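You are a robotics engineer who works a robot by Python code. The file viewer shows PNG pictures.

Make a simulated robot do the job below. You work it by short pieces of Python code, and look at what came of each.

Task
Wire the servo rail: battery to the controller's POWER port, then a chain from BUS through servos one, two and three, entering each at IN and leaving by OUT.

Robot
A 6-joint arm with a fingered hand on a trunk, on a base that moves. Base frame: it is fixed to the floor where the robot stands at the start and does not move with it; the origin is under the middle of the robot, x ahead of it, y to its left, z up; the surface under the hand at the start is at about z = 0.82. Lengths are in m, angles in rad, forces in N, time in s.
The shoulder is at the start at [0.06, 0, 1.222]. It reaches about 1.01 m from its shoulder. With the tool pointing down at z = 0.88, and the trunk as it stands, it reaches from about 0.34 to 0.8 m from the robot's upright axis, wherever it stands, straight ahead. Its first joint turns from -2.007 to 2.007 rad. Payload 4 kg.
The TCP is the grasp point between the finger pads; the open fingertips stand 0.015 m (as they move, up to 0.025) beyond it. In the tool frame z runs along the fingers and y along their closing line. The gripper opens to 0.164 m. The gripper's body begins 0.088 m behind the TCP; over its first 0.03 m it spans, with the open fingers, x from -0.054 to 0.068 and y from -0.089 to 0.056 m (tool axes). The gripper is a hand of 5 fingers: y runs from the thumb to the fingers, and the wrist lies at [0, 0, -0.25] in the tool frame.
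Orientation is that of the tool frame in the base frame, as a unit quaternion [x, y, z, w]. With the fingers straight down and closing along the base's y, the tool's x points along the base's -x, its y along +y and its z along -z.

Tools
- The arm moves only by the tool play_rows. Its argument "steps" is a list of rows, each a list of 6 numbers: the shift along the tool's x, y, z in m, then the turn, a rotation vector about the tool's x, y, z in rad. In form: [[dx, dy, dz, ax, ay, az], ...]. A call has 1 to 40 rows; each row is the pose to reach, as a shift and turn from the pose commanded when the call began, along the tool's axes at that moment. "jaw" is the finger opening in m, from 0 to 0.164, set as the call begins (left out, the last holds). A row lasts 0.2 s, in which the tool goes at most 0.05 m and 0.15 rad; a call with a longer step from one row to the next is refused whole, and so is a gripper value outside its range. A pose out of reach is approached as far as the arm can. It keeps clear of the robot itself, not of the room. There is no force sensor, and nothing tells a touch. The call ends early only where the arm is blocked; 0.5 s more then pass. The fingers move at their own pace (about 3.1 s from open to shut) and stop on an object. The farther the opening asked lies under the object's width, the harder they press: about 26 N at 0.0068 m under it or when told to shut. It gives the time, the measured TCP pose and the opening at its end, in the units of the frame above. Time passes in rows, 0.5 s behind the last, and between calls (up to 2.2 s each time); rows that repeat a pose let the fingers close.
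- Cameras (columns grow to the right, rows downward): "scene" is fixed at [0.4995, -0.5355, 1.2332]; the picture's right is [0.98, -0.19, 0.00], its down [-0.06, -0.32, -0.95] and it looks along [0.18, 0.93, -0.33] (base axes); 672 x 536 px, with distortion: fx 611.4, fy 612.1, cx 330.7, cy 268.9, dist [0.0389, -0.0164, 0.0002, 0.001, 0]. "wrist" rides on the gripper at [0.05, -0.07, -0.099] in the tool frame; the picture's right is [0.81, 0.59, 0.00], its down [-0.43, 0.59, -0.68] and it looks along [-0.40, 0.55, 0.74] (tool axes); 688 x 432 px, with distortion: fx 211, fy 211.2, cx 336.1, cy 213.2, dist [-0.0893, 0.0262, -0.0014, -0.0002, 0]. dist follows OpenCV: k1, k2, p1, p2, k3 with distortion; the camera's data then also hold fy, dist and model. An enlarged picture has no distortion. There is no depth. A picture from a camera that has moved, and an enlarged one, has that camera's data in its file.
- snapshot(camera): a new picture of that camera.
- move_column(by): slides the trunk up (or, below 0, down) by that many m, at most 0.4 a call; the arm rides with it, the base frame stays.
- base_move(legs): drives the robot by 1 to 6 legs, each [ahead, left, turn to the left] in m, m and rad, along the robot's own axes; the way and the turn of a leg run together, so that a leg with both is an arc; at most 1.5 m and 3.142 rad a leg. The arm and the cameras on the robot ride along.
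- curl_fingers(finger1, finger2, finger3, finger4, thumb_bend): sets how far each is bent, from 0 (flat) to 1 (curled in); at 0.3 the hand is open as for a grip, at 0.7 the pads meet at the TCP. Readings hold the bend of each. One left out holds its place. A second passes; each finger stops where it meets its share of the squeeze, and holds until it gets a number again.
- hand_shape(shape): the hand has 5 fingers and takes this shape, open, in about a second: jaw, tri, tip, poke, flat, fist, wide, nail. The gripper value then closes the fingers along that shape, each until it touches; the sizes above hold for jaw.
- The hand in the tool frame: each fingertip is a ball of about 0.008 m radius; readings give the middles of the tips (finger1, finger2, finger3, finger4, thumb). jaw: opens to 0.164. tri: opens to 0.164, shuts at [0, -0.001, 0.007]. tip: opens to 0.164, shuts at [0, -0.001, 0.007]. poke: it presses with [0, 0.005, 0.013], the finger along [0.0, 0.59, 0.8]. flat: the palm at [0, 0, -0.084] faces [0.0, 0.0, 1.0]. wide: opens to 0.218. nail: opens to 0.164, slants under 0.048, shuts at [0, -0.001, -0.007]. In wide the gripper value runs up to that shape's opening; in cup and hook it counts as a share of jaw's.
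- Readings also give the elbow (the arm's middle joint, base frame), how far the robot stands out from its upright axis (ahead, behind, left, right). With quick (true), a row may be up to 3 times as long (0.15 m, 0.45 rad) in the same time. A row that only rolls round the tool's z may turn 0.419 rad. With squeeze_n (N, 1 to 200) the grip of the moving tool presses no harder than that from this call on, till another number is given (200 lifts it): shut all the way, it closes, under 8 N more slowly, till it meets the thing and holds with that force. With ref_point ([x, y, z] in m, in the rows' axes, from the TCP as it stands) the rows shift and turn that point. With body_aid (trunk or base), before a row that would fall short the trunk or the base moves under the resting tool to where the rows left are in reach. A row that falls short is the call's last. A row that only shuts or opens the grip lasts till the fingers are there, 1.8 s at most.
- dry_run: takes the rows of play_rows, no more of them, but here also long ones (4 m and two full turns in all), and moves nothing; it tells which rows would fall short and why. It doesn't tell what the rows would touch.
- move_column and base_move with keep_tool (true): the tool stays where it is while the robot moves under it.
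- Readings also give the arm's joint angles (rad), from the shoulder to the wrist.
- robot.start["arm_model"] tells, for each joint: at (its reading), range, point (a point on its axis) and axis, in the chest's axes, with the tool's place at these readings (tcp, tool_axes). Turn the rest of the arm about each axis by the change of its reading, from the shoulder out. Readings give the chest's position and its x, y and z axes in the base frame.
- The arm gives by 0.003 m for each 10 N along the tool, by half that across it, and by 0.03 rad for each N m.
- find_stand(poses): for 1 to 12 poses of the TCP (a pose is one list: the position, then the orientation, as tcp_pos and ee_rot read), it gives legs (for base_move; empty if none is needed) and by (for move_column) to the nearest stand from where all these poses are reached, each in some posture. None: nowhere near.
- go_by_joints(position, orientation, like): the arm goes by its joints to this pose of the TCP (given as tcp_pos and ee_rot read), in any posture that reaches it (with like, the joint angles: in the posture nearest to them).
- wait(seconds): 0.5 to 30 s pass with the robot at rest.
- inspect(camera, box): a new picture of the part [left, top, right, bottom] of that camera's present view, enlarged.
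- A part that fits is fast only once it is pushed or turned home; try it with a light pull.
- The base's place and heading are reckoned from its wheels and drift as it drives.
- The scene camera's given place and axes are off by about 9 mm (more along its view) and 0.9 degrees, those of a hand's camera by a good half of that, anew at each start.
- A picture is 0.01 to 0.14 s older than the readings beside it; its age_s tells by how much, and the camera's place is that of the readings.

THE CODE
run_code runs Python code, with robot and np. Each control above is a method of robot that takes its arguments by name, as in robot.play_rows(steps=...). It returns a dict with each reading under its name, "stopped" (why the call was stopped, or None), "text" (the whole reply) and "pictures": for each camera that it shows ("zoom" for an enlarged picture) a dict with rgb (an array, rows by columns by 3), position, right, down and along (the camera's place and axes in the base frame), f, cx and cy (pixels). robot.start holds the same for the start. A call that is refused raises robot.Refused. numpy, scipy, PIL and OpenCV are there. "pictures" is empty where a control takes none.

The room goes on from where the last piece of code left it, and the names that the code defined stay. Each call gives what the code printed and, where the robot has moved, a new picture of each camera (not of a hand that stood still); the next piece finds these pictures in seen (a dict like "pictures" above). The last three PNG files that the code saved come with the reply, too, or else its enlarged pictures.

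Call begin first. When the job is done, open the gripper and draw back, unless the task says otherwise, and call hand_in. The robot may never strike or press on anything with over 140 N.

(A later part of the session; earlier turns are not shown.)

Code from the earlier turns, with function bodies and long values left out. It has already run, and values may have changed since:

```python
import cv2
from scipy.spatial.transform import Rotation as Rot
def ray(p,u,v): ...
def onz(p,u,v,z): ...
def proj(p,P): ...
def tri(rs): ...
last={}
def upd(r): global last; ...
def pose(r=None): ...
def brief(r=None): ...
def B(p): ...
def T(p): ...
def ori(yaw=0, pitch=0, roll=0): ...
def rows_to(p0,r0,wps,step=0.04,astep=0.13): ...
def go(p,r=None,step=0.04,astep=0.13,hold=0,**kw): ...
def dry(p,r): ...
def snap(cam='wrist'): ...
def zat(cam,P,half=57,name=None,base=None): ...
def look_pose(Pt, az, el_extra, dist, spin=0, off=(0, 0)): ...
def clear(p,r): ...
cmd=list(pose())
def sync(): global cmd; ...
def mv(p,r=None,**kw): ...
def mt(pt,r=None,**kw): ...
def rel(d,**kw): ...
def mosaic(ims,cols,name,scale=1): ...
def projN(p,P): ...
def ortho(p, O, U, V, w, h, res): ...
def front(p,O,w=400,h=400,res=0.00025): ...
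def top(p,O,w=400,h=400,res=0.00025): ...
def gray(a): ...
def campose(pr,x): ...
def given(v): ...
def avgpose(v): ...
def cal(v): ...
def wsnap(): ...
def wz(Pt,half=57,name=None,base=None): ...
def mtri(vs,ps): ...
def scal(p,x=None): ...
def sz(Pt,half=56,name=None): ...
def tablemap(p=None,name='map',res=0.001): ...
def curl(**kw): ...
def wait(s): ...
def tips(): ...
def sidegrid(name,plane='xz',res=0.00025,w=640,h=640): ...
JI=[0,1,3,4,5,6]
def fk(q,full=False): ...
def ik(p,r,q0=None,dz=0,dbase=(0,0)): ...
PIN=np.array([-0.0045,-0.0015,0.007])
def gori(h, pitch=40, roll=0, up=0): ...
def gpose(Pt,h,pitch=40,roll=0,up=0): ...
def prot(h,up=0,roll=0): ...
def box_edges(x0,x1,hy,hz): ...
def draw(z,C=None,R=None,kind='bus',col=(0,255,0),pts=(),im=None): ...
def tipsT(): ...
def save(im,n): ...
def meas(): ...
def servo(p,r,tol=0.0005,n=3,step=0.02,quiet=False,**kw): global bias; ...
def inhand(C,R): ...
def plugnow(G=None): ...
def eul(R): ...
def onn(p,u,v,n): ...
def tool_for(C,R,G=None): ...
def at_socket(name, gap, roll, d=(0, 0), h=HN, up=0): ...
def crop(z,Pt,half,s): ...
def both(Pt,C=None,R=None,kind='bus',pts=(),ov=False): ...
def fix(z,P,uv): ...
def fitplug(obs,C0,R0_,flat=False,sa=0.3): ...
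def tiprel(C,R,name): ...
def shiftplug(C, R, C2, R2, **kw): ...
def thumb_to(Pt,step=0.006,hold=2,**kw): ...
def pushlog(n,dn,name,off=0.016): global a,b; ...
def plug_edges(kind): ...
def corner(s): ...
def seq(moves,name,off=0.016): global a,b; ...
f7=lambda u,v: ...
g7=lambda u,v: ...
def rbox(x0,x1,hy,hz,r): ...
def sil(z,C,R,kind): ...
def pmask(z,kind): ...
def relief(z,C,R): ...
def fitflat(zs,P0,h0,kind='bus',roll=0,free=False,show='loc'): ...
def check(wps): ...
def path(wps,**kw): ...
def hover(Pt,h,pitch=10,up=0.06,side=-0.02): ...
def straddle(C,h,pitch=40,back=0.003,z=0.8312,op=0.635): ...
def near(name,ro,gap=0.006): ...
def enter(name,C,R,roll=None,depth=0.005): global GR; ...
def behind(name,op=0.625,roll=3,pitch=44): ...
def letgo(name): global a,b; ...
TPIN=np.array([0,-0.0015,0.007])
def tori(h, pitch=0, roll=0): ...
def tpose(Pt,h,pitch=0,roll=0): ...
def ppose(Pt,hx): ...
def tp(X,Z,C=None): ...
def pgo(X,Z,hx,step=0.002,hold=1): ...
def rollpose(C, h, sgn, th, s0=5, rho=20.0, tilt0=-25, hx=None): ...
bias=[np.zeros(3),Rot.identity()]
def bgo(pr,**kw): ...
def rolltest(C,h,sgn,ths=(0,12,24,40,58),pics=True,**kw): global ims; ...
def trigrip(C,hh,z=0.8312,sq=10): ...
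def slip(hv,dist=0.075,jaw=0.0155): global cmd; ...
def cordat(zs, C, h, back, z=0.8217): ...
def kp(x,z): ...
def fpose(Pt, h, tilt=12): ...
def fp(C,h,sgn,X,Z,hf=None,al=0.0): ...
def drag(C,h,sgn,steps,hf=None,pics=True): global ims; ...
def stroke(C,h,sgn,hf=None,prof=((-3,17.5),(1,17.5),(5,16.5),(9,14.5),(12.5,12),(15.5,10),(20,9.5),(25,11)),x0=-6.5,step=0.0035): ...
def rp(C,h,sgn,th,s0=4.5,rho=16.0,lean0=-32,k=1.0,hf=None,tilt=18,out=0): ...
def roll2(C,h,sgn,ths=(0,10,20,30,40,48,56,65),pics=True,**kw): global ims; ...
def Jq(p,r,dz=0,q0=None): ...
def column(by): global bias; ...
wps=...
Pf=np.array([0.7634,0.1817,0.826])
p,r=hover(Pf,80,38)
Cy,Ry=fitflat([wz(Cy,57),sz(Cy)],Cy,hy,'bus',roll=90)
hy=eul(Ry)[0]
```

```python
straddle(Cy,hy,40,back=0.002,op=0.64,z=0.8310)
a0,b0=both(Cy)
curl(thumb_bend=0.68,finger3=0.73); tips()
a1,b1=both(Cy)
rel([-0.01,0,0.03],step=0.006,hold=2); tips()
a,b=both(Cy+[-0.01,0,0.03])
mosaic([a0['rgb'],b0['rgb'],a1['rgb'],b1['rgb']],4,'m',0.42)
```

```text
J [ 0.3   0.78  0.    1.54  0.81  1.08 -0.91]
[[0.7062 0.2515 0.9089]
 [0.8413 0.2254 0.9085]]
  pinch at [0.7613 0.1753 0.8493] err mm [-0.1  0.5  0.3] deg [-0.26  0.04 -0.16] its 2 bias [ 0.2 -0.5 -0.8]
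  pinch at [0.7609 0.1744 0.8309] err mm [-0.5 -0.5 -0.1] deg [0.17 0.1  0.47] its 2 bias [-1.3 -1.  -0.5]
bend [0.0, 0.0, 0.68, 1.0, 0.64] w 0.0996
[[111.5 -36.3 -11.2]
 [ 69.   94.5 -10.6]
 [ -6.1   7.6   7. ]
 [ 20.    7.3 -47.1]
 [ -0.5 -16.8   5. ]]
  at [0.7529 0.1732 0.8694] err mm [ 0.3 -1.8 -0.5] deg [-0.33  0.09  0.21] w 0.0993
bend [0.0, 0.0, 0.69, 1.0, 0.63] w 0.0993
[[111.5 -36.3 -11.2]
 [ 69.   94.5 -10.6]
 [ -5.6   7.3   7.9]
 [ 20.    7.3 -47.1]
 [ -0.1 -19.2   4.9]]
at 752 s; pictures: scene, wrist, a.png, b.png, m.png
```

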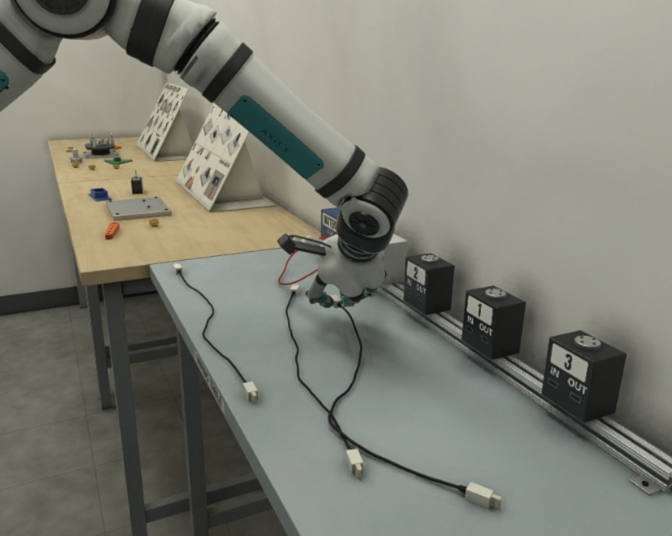

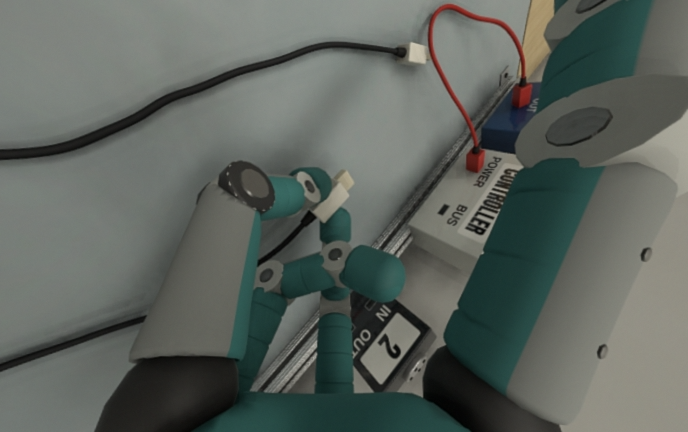

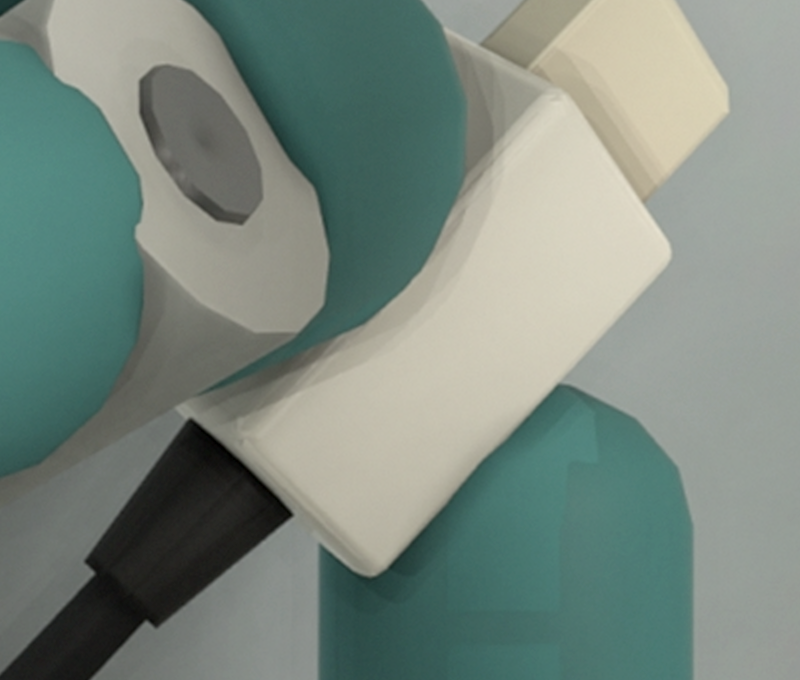

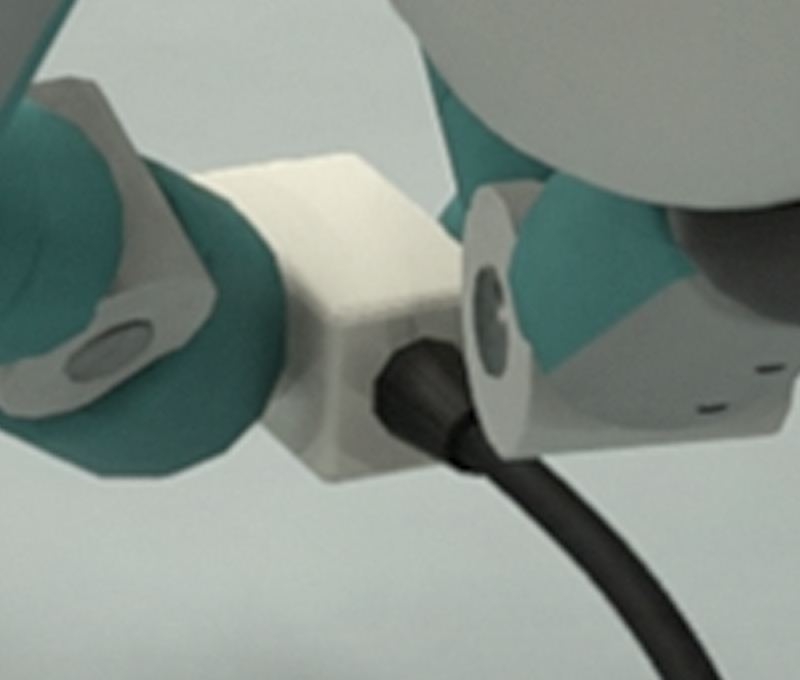

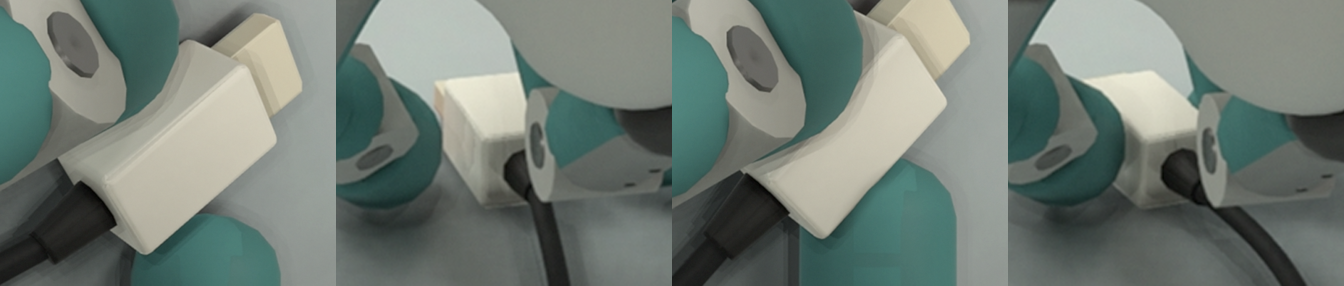

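```python
def ride(by):
    global bias
    upd(robot.move_column(by=by)); sync(); bias=[np.zeros(3),Rot.identity()]; print('chest',last['chest position'],T(cmd[0]))
ride(0.15); tips()
def G(n,t,z,h,up=0): return gpose(np.array([n,t,z]),h,40,0,up)
def jpath(wps):
    q=np.array(last['joint angles'],float); p0,r0=cmd
    for p,r in wps:
        Q=[]
        for x in rows_to(p0,r0,[(p,r)],0.05,0.2):
            q,e=ik(p0+r0.apply(x[:3]),r0*Rot.from_rotvec(x[3:]),q0=q); Q.append(q)
        print(T(p),np.round(q[JI],2),round(e,3),'minJ5',round(min(x[5] for x in Q),2)); p0,r0=p,r
jpath([G(0.76,0.08,1.2,45,-5),G(0.80,-0.05,1.39,0,-5),G(0.84,-0.07,1.34,0,-10),G(0.72,-0.07,1.27,0,-15),G(0.70,-0.03,1.15,0,-18),G(0.72,0.12,1.03,5,-18),G(0.76,0.24,0.95,0,-15)])
```

```text
chest [0.0519, 0.2098, 1.2018] [0.7518 0.1728 1.0174]
bend [0.0, 0.0, 0.69, 1.0, 0.63] w 0.0993
[[111.5 -36.3 -11.2]
 [ 69.   94.5 -10.6]
 [ -5.6   7.3   7.9]
 [ 20.    7.3 -47.1]
 [ -0.1 -19.2   4.9]]
[0.7599 0.0799 1.2085] [ 0.4   0.33  1.61  0.66  1.05 -0.22] 0.0 minJ5 1.05
[ 0.7999 -0.05    1.3985] [0.45 0.34 1.12 0.28 1.13 0.76] 0.0 minJ5 1.04
[ 0.8406 -0.07    1.3484] [0.44 0.55 0.92 0.23 1.21 0.79] 0.0 minJ5 1.16
[ 0.7213 -0.07    1.2783] [0.52 0.24 1.5  0.25 1.03 0.65] 0.0 minJ5 1.03
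[ 0.7018 -0.03    1.1583] [0.46 0.24 1.79 0.24 0.77 0.66] 0.0 minJ5 0.77
[0.7218 0.1201 1.0383] [0.17 0.35 1.98 0.22 0.45 0.83] 0.0 minJ5 0.45
[0.7613 0.24   0.9583] [-0.1   0.56  1.92 -0.19  0.23  1.53] 0.0 minJ5 0.23
at 755 s; pictures: scene, wrist
```

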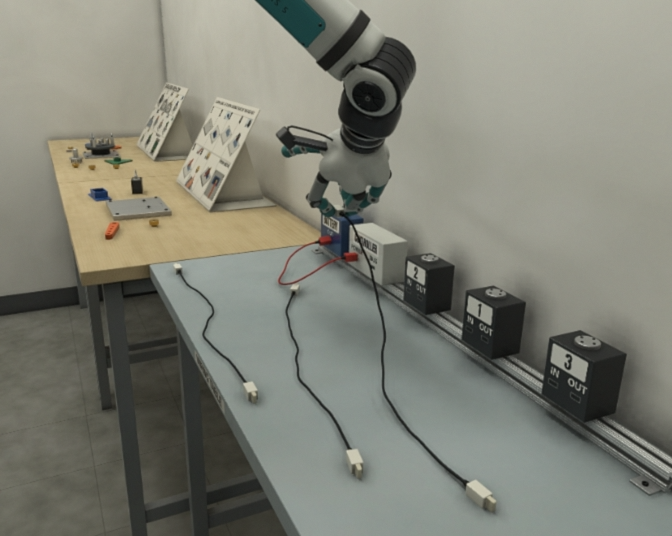

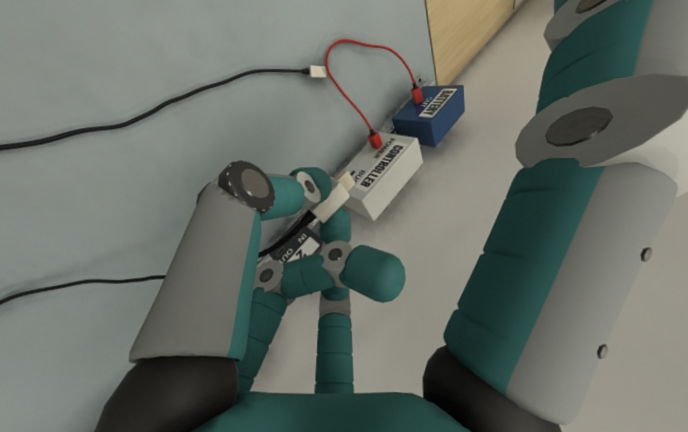

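```python
path([G(0.77,0.06,1.2,45,-5),G(0.81,-0.06,1.33,5,-3),G(0.835,-0.08,1.365,-5,0)],step=0.014,astep=0.06,hold=3); wait(4); tips()
Ph=np.array([0.77,-0.08,0.87])
mosaic([sz(Ph,50)['rgb'],wz(Ph,40)['rgb']],2,'m',0.8)
```

```text
at [ 0.8329 -0.0791  1.3735] err mm [-1.2  0.9  0.1] deg [-0.2   0.11 -0.09] w 0.0993
bend [0.0, 0.0, 0.69, 1.0, 0.63] w 0.0993
[[111.5 -36.3 -11.2]
 [ 69.   94.5 -10.6]
 [ -5.6   7.3   7.9]
 [ 20.    7.3 -47.1]
 [ -0.1 -19.2   4.9]]
at 767 s; pictures: scene, wrist, m.png
```

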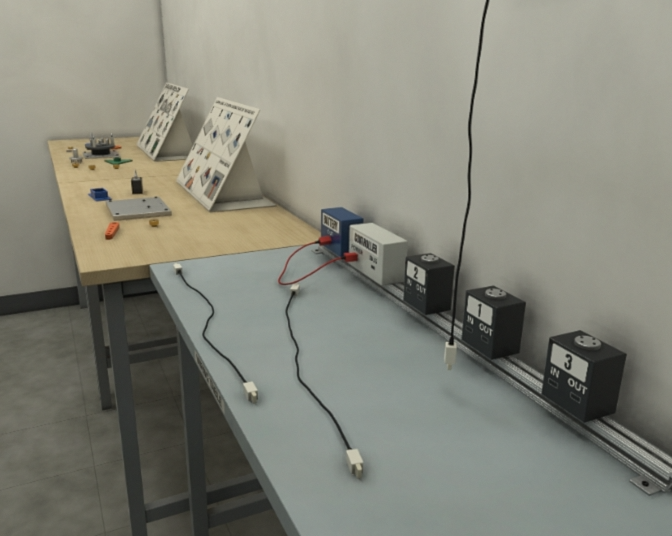

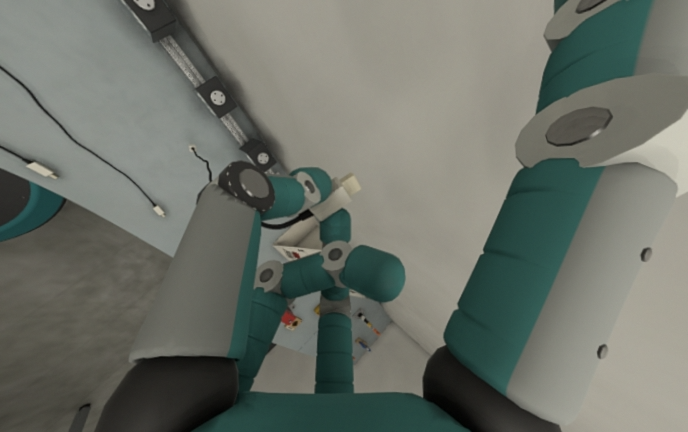

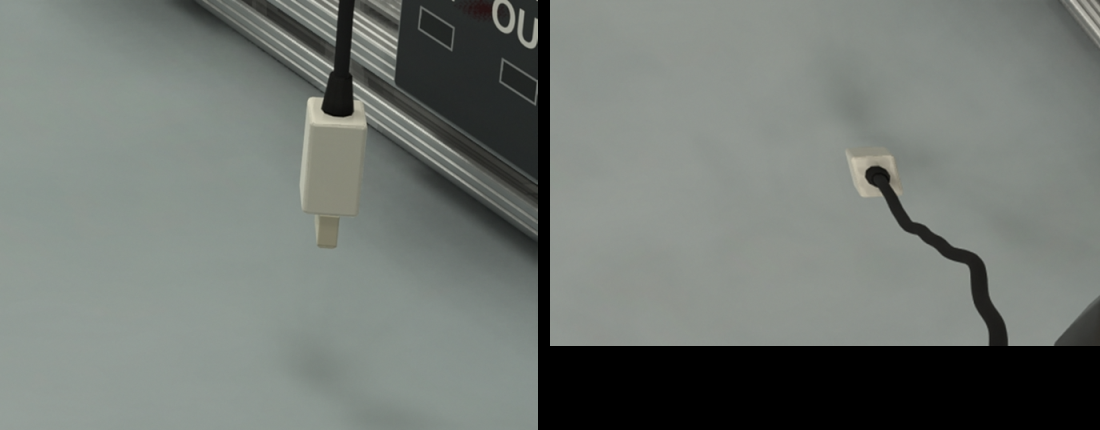

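```python
mv(*G(0.835,-0.07,1.365,12,0),step=0.005,astep=0.03,hold=3); wait(4)
z1=sz(Ph,50); z2=wz(Ph,40)
def blob(z):
    m=pmask(z,'bus')>0.5; n,l,st,c=cv2.connectedComponentsWithStats(m.astype(np.uint8)); 
    H,W_=m.shape; k=[i for i in range(1,n) if st[i,4]>300]; i=min(k,key=lambda i:np.hypot(c[i][0]-W_/2,c[i][1]-H/2)); return c[i]
def hang(z1,z2):
    r=tri([ray(z1,*blob(z1)),ray(z2,*blob(z2))]); r=r[0] if isinstance(r,tuple) else r
    P=T(r); d=P-T(z1['position']); print('hanging plug',P,'view heading',round(np.degrees(np.arctan2(d[1],d[0])),1),'blobs',blob(z1),blob(z2)); return P
Ph=hang(z1,z2)
mosaic([z1['rgb'],z2['rgb']],2,'m',0.8)
```

```text
at [ 0.8344 -0.0702  1.3735] err mm [0.3 0.  0.1] deg [ 0.03  0.41 -0.12] w 0.0993
hanging plug [ 0.7944 -0.0849  0.8792] view heading 52.1 blobs [482.2892 212.2578] [445.0436 210.4959]
at 778 s; pictures: scene, wrist, m.png
```

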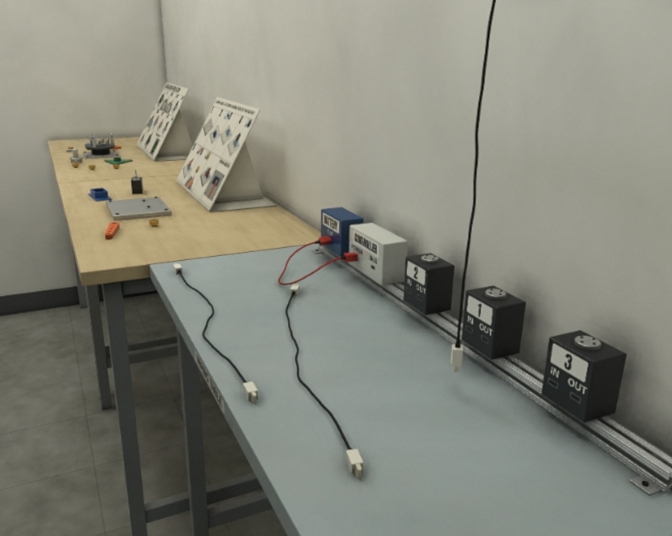

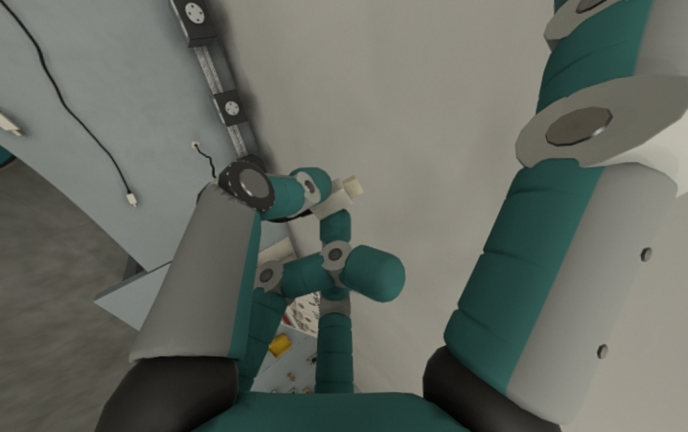

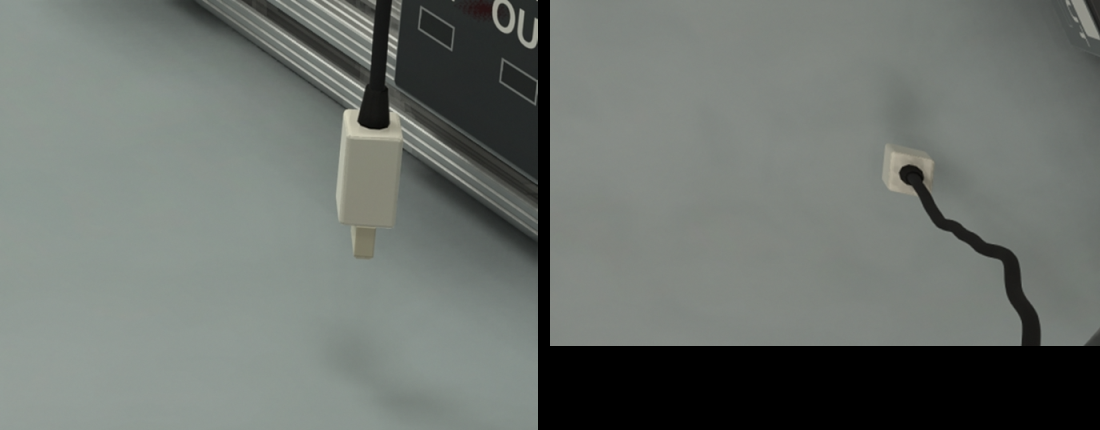

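```python
ims=[]
for i in range(6):
    wait(0.5); ims.append(sz(Ph,28)['rgb'])
mosaic(ims,3,'m',0.5)
a=crop(wz(T(cmd[0]),57),T(cmd[0]+cmd[1].apply(PIN)),(250,200),1.5); save(a['rgb'],'a')
```

```text
at 782 s; pictures: scene, wrist, m.png, a.png
```

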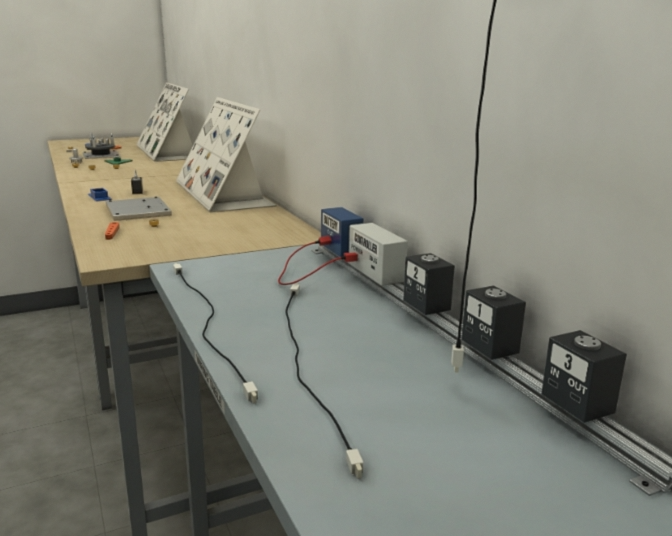

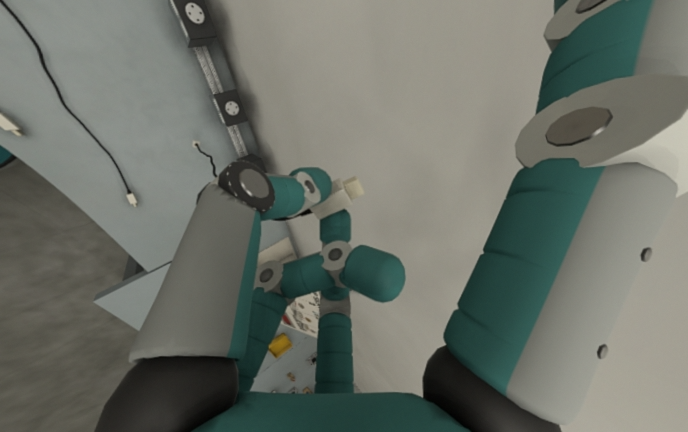

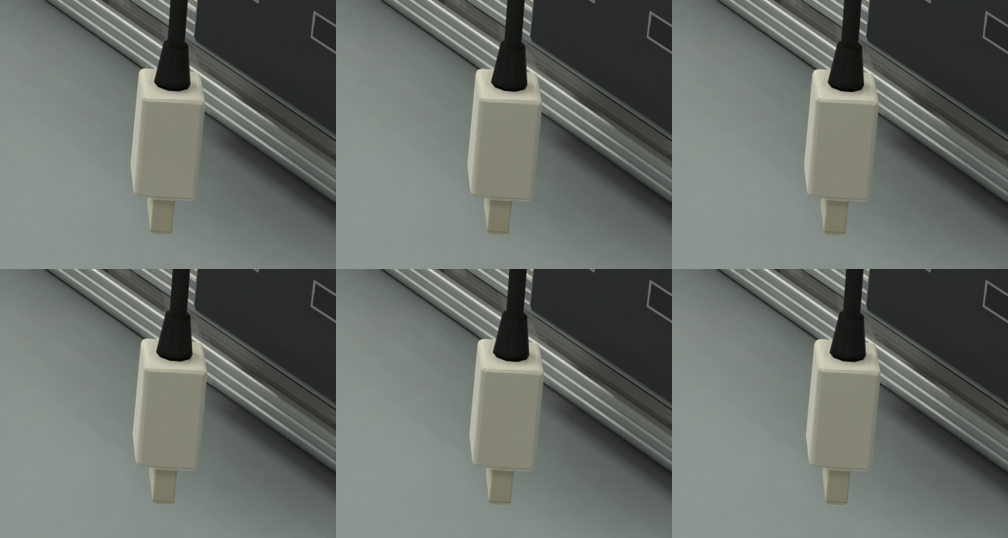

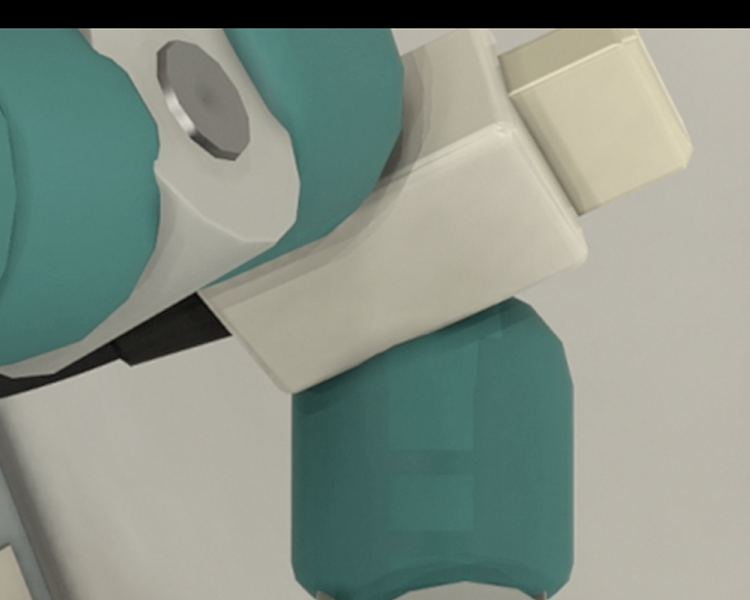

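```python
ims=[]; Pl=np.array([0.77,-0.07,0.84])
for P in [(0.832,-0.068,1.328),(0.78,-0.04,1.32),(0.73,-0.012,1.305),(0.69,0.012,1.275),(0.675,0.03,1.22)]:
    mv(*G(*P,12,-3),step=0.009,hold=1,quiet=True)
    ims.append(sz(Pl,55)['rgb'])
mosaic(ims,3,'m',0.55); tips()
```

```text
bend [0.0, 0.0, 0.69, 1.0, 0.63] w 0.0993
[[111.5 -36.3 -11.2]
 [ 69.   94.5 -10.6]
 [ -5.6   7.3   7.9]
 [ 20.    7.3 -47.1]
 [ -0.1 -19.2   4.9]]
at 793 s; pictures: scene, wrist, m.png
```

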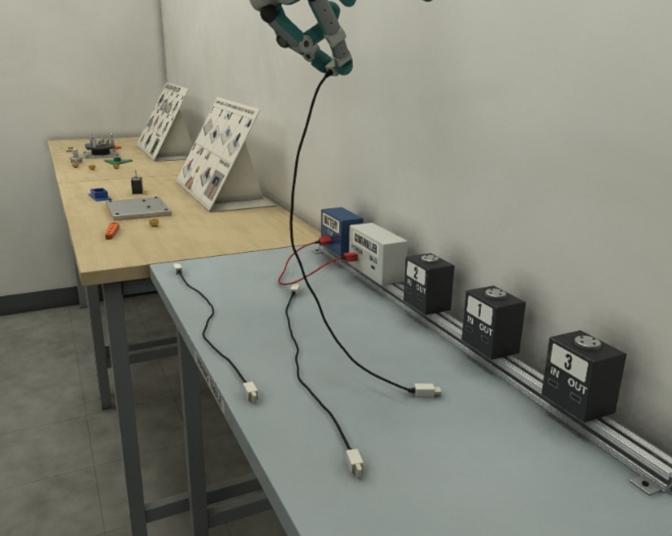

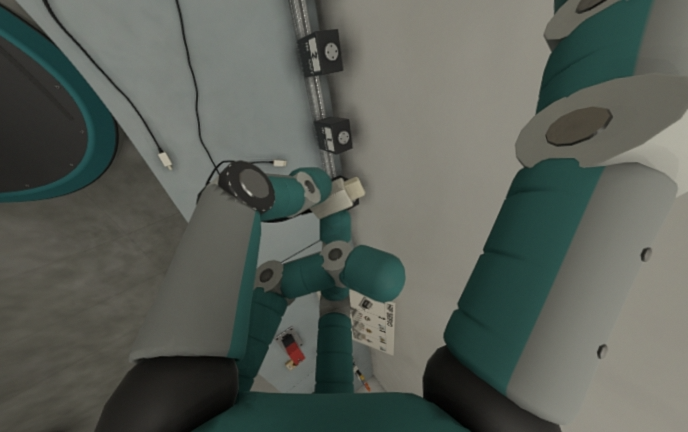

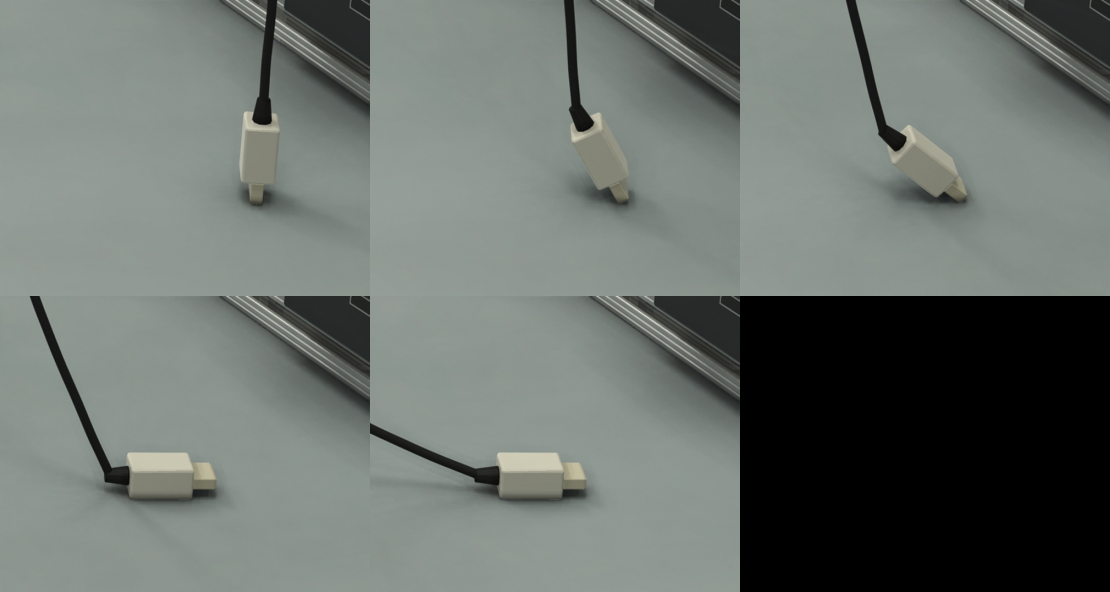

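```python
path([G(0.70,0.11,1.15,0,-12),G(0.765,0.22,1.10,0,-12)],step=0.014,astep=0.06,hold=1)
ride(-0.18)
Pp=T(cmd[0]+cmd[1].apply(PIN)); a,b=both(Pp); tips()
```

```text
at [0.7677 0.2216 1.109 ] err mm [1.8 1.7 0.6] deg [-0.16  0.08 -0.17] w 0.0993
chest [0.0494, 0.2109, 1.022] [0.7665 0.2214 0.9295]
bend [0.0, 0.0, 0.69, 1.0, 0.63] w 0.0993
[[111.5 -36.3 -11.2]
 [ 69.   94.5 -10.6]
 [ -5.6   7.3   7.9]
 [ 20.    7.3 -47.1]
 [ -0.1 -19.2   4.9]]
at 800 s; pictures: scene, wrist, a.png, b.png
```

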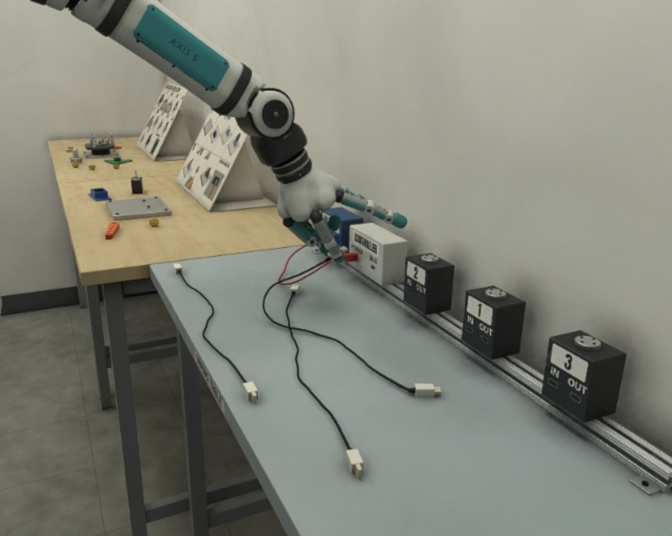

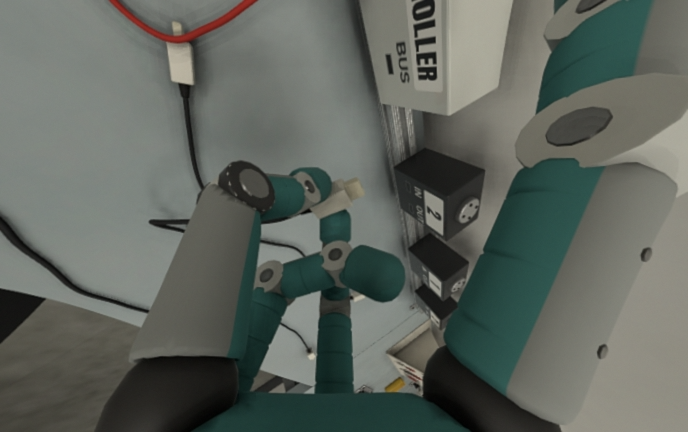

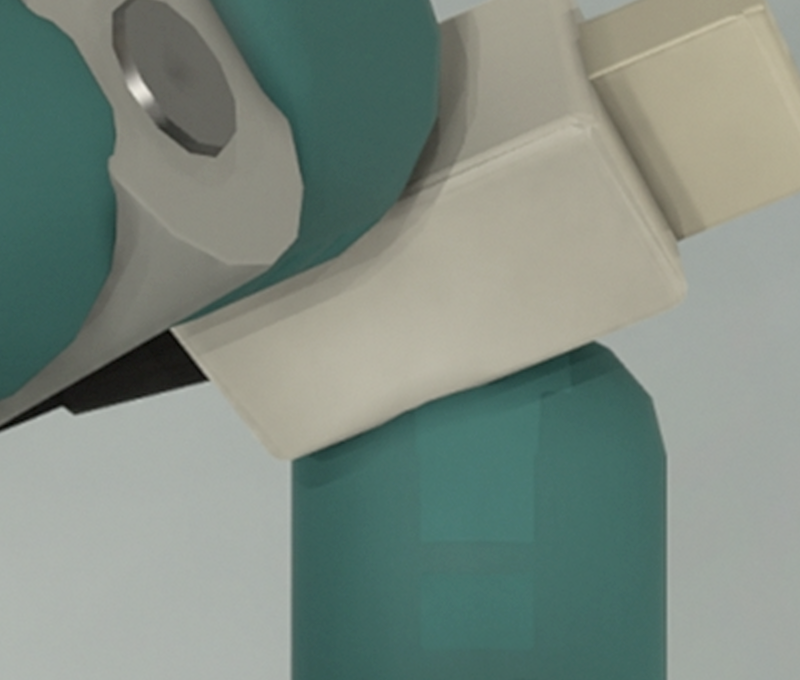

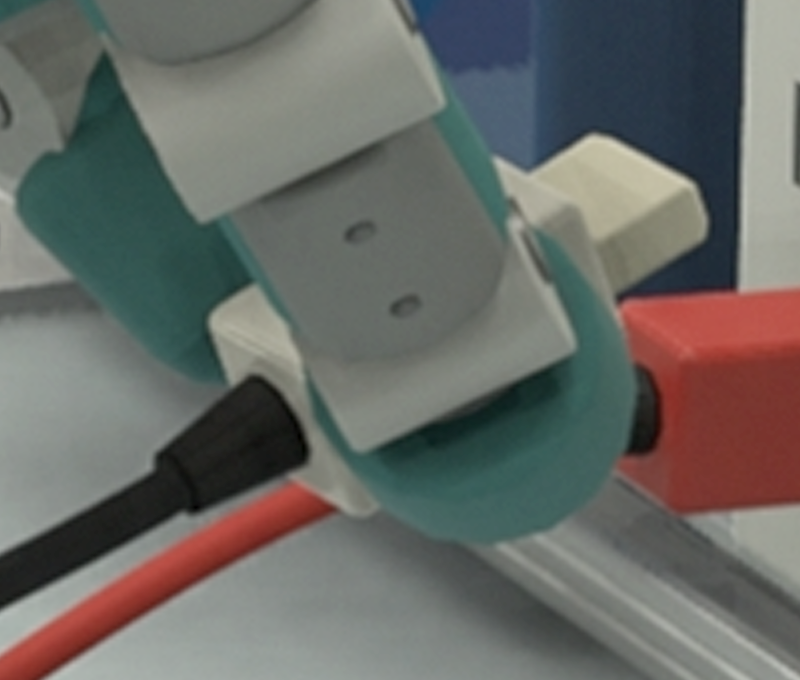

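```python
def corner(s):
    # flat bus plug: roll 0 = blade level
    if s=='tip': return np.array([0.022,0,0])
    if s=='rel': return np.array([-0.0213,0,0])
    sy=lambda c:1 if c=='L' else -1; sz_=lambda c:1 if c=='T' else -1
    if s[0]=='b': return np.array([0.0213,0.0055*sy(s[2]),0.0021*sz_(s[1])])
    if s[0]=='r': return np.array([0.012,0.0056*sy(s[2]),0.0022*sz_(s[1])])
    return np.array([0.0116*(1 if s[0]=='F' else -1),0.0064*sy(s[2]),0.0059*sz_(s[1])])
_pe=plug_edges
def plug_edges(kind):
    if kind!='flat': return _pe(kind)
    return box_edges(-0.012,0.012,0.0067,0.0062)+box_edges(0.012,0.0218,0.0058,0.0023)+[(np.array([-0.012,0,0]),np.array([-0.0213,0,0]))]
def showfit(a,b,C,R,pts=()): mosaic([draw(a,C,R,'flat',pts=pts),draw(b,C,R,'flat',pts=pts)],2,'m',0.75)
C,R=fitplug([(a,{'FTL':(585,128),'FTR':(680,290),'RTR':(283,455),'bTL':(758,12),'eTL':(420,190)}),(b,{'RTL':(215,322),'RBR':(362,512),'rel':(175,482),'bTL':(598,138),'bTR':(695,185),'bBR':(705,232)})],Pp,prot(5,20,10),sa=1)
showfit(a,b,C,R); GR=inhand(C,R)
p,r=tool_for(np.array([0.77,0.235,0.8295]),prot(0,0,0)); print(np.array([T(p+r.apply(x)) for x in last['fingertips']]),Jq(p,r,q0=last['joint angles']))
```

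```text
plug [0.7692 0.2265 0.9196] h,up,roll [ 7.8 21.5  1.5] rms mm 0.27
[[0.8725 0.2887 0.8573]
 [0.8547 0.1527 0.8677]
 [0.768  0.2218 0.8328]
 [0.787  0.2319 0.8895]
 [0.7683 0.249  0.8333]] ([-0.11, 0.62, 1.56, -0.14, 0.87, 1.57], np.float64(0.0))
at 800 s; pictures: m.png
```

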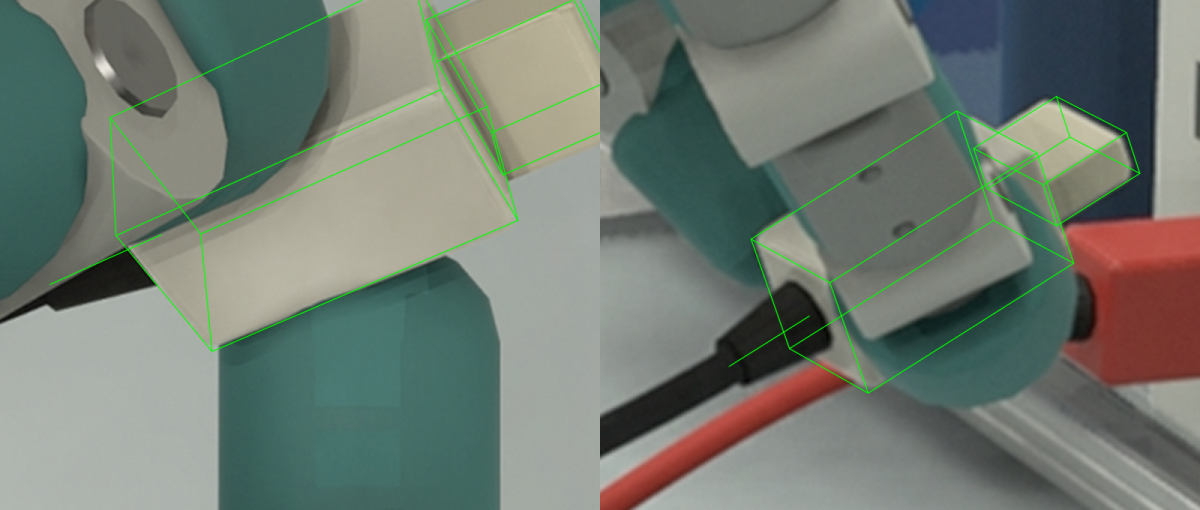

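```python
p,r=tool_for(np.array([0.75,0.222,0.8312]),prot(12,12,0)); print(np.array([T(p+r.apply(x)) for x in last['fingertips']]))
mv(p+[0,0,0.02],r,step=0.012,astep=0.06,hold=1); servo(p,r,step=0.004,n=2)
curl(thumb_bend=0.6,finger3=0.62)
rel([0,0,0.03],step=0.008,hold=1,quiet=True)
P=np.array([0.75,0.222,0.826])
def hov2(P,h): 
    p,r=hover(P,h,38); return p+B(prot(h).apply([-0.018,0,0])),r
curl(finger3=0.635,thumb_bend=0.635)
mv(*hov2(P,12),hold=2,astep=0.09)
Cy,Ry=fitflat([wz(P,57),sz(P)],P,14,'bus',roll=90); hy=eul(Ry)[0]
```

```text
[[0.8312 0.2941 0.8797]
 [0.8404 0.157  0.8861]
 [0.7502 0.2085 0.834 ]
 [0.7547 0.2198 0.8934]
 [0.7447 0.2352 0.8345]]
  at [0.7492 0.2165 0.8625] err mm [-0.8 -1.2  0.5] deg [0.28 0.33 0.25] w 0.0993
  pinch at [0.7476 0.2173 0.8335] err mm [-0.1  0.1 -0.4] deg [0.23 0.34 0.23] its 2 bias [ 0.6 -0.1  0.8]
  at [0.7021 0.19   0.8948] err mm [ 0.4 -1.3  0.4] deg [0.02 0.59 0.23] w 0.0992
plug [0.7524 0.2297 0.826 ] h,up,roll [-15.2  -0.   90. ] misfit 0.129
at 809 s; pictures: scene, wrist, loc.png
```

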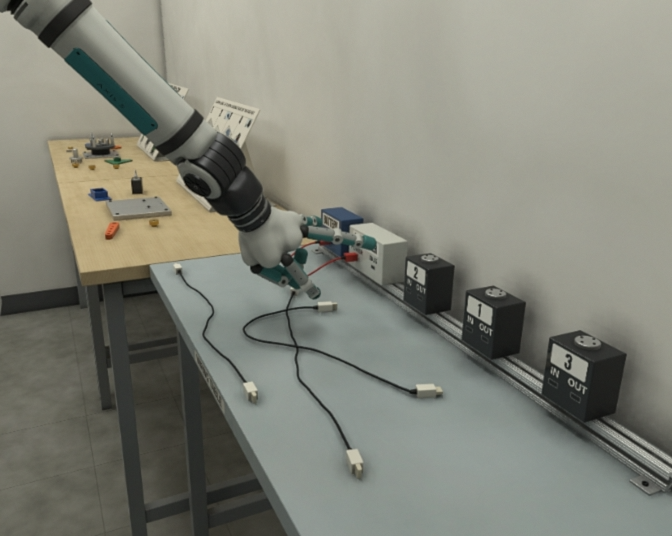

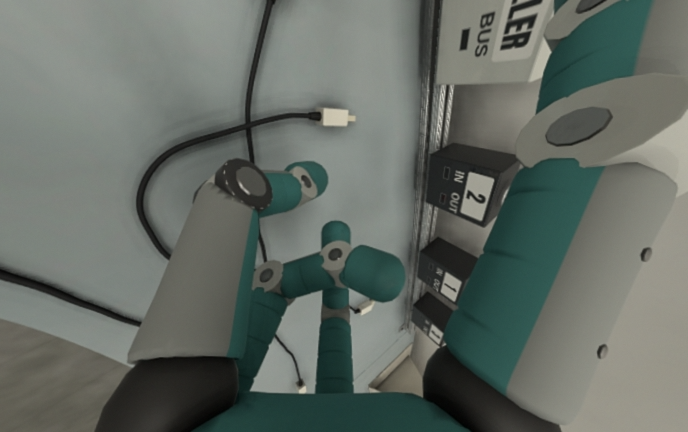

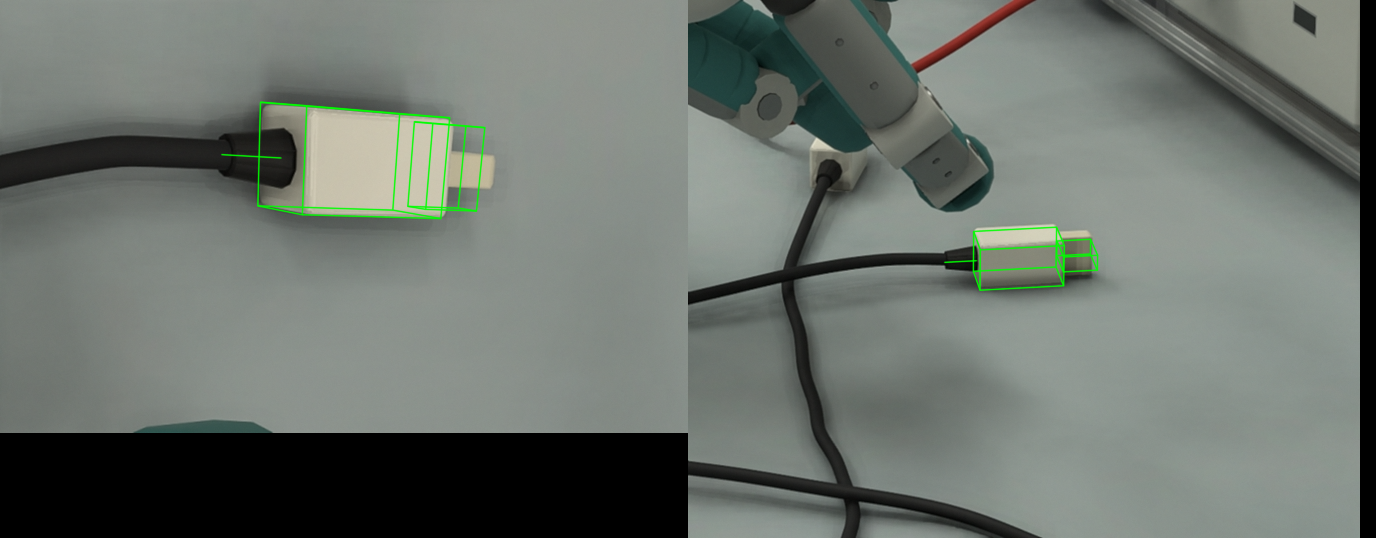

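```python
def totri():
    curl(finger3=0.4,thumb_bend=0.4,finger4=0.0); wait(2.5); upd(robot.hand_shape(shape='tri'))
def toduo():
    curl(finger1=0.0,finger2=0.0,finger3=0.45,thumb_bend=0.45); wait(1.5); curl(finger4=1.0); wait(3.5); curl(finger3=0.635,thumb_bend=0.635); wait(0.5)
def TP(n,t,z,hh,pit=0,roll=0): return tpose(np.array([n,t,z]),hh,pit,roll)
def findplug(u,v):
    s=scal(snap('scene')); return T(onz(s,u,v,0.826))
mv(*TP(0.69,0.12,1.0,30,10),hold=0,astep=0.1)
totri(); column(1.2-last['chest position'][2])
Px=findplug(426,390); print(Px)
def trihover(P,hh,up=0.065):
    return tpose(np.array([P[0],P[1],0.826+up])+prot(hh).apply([-0.022,-0.008,0]),hh)
jpath([TP(0.72,0.0,1.0,100),trihover(Px,155,0.16),trihover(Px,155)])
p,r=trihover(Px,155); print(np.array([T(p+r.apply(x)) for x in last['fingertips']]))
p,r=TP(Px[0],Px[1],0.831,155); print(np.array([T(p+r.apply(x)) for x in last['fingertips']]))
```

```text
at [0.6899 0.1148 1.0061] err mm [ 0.2 -3.3 -0.8] deg [ 0.16  0.26 -0.1 ] w 0.0992
chest [0.0507, 0.2105, 1.1978]
[ 0.7644 -0.0655  0.826 ]
[0.7215 0.0003 1.007 ] [ 0.33  0.64  1.54 -0.    0.96 -0.5 ] 0.0 minJ5 0.74
[ 0.7884 -0.0662  0.993 ] [ 0.39  0.9   1.12 -0.    1.11 -1.52] 0.0 minJ5 0.98
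[ 0.7884 -0.0662  0.898 ] [ 0.39  1.04  1.12 -0.    0.98 -1.52] 0.0 minJ5 0.98
[[ 0.6699 -0.0524  0.9086]
 [ 0.7707  0.0228  0.8913]
 [ 0.8677 -0.0224  0.8914]
 [ 0.8755 -0.147   0.9083]
 [ 0.7503 -0.1471  0.8908]]
[[ 0.6466 -0.0504  0.8486]
 [ 0.7474  0.0249  0.8313]
 [ 0.8444 -0.0204  0.8314]
 [ 0.8522 -0.1449  0.8483]
 [ 0.727  -0.145   0.8308]]
at 819 s; pictures: scene, wrist
```

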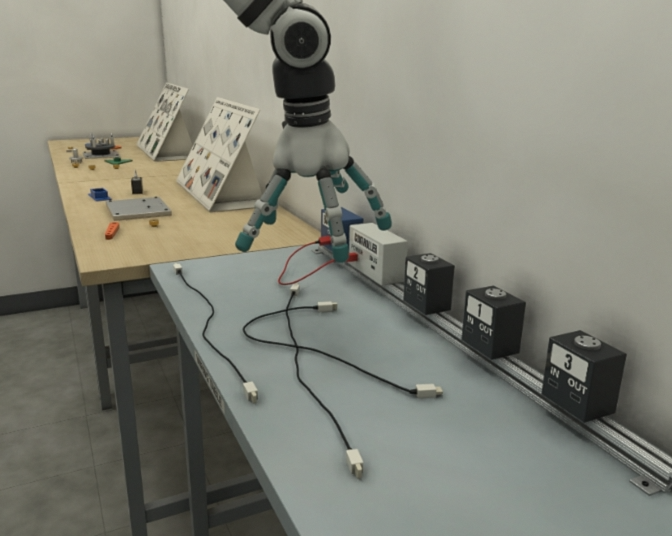

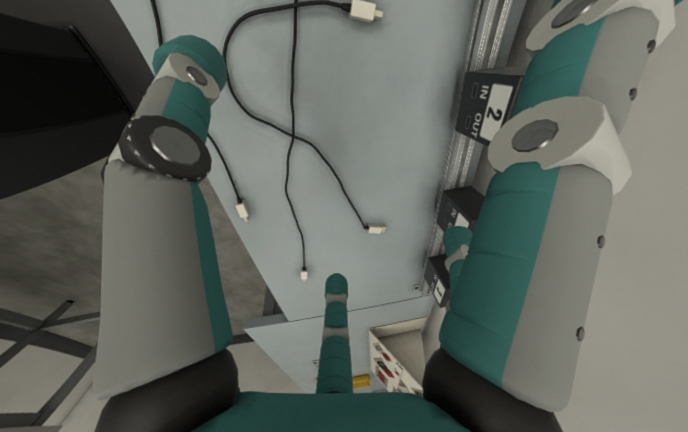

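```python
mv(*TP(0.74,0.0,0.97,60),hold=6,jaw=0.05)
Cx,Rx=fitflat([wz(Px,40),sz(Px)],Px,-25,'bus',roll=90); hx=eul(Rx)[0]
p,r=TP(Cx[0],Cx[1],0.831,hx+180); print(np.array([T(p+r.apply(x)) for x in last['fingertips']])); tips()
```

```text
at [ 0.7409 -0.0019  0.9791] err mm [-0.4 -1.1  2.1] deg [0.01 0.26 0.16] w 0.0498
plug [ 0.7622 -0.0681  0.826 ] h,up,roll [-18.3  -0.   90. ] misfit 0.066
[[ 0.6447 -0.0656  0.8485]
 [ 0.7537 -0.0398  0.833 ]
 [ 0.7861 -0.0503  0.8334]
 [ 0.8579 -0.1349  0.8484]
 [ 0.753  -0.0968  0.8334]]
bend [0.0, 0.6, 0.6, 0.0, 0.58] w 0.0498
[[ 112.3  -36.   -10.5]
 [  17.    22.7    5. ]
 [ -17.1   22.9    4.6]
 [-111.8  -34.8  -10.4]
 [  -0.3  -31.6    4.6]]
at 822 s; pictures: scene, wrist, loc.png
```

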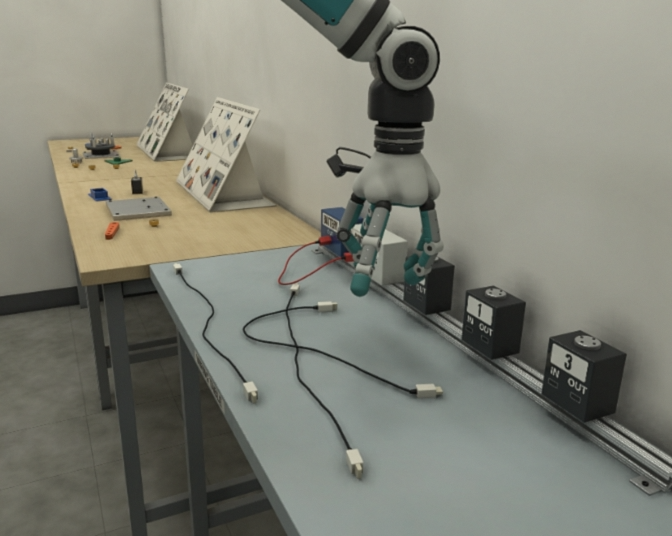

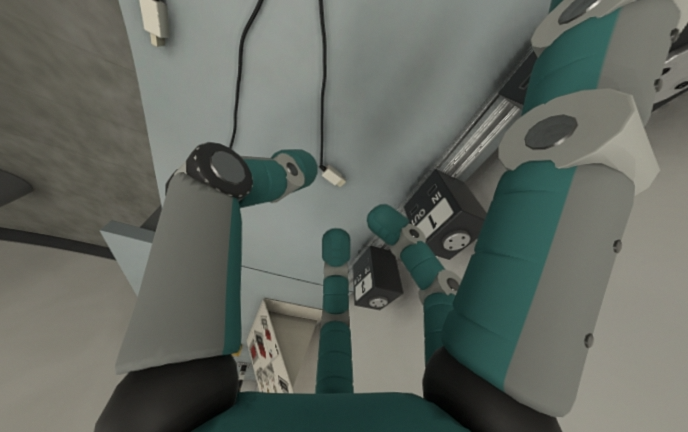

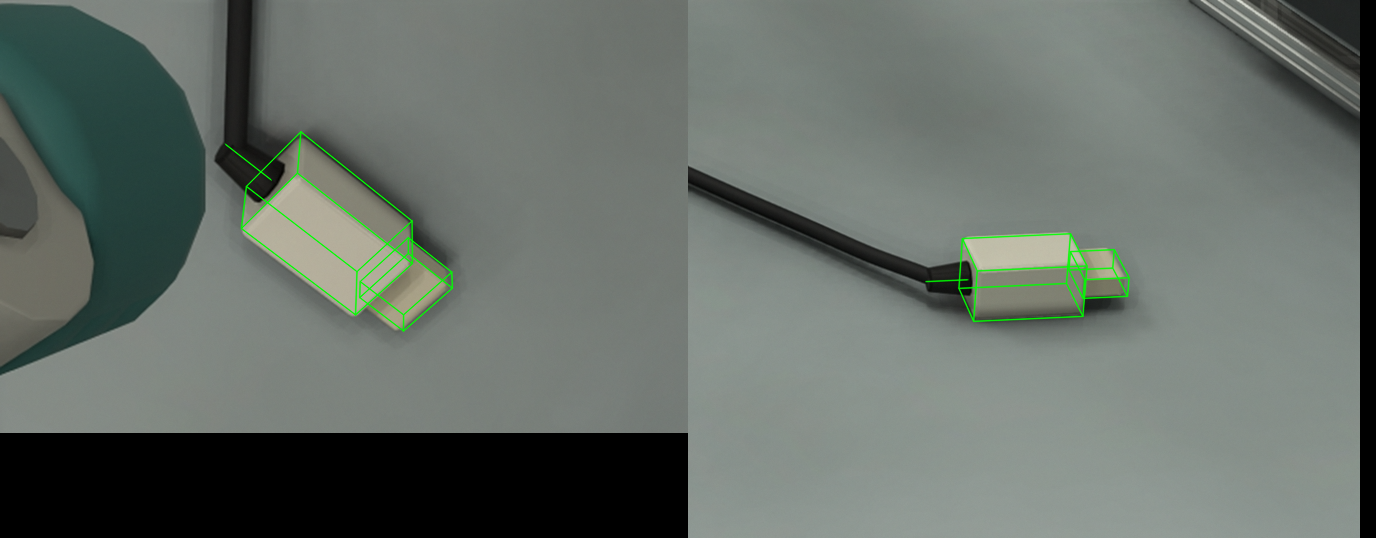

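```python
path([TP(0.73,-0.04,0.99,110),TP(0.745,-0.062,0.97,159),TP(0.745,-0.062,0.875,159)],hold=0,jaw=0.028)
trigrip(Cx+prot(hx).apply([-0.001,0,0]),159,z=0.8312,sq=10); tips()
rel([-0.025,0.008,0.04],step=0.008,hold=2)
a,b=both(T(cmd[0]+cmd[1].apply(TPIN)))
```

```text
at [ 0.7447 -0.062   0.8837] err mm [-0.9 -1.4  1.7] deg [ 0.08 -0.14 -0.15] w 0.0291
  pinch at [ 0.7652 -0.068   0.8303] err mm [-0.2  1.5 -0.9] deg [ 0.08 -0.11 -0.09] its 2 bias [-0.1 -0.5  0.6]
w 0.0116
bend [0.21, 0.68, 0.67, 0.19, 0.67] w 0.0116
[[ 95.8 -30.6   1.7]
 [  7.1  12.6   5.7]
 [ -6.9  10.7   7. ]
 [-96.6 -31.5   2. ]
 [  0.1 -14.    7.2]]
  at [ 0.7366 -0.058   0.8784] err mm [-0.3 -0.1  0.8] deg [ 0.13 -0.22 -0.25] w 0.0104
at 834 s; pictures: scene, wrist, a.png, b.png
```

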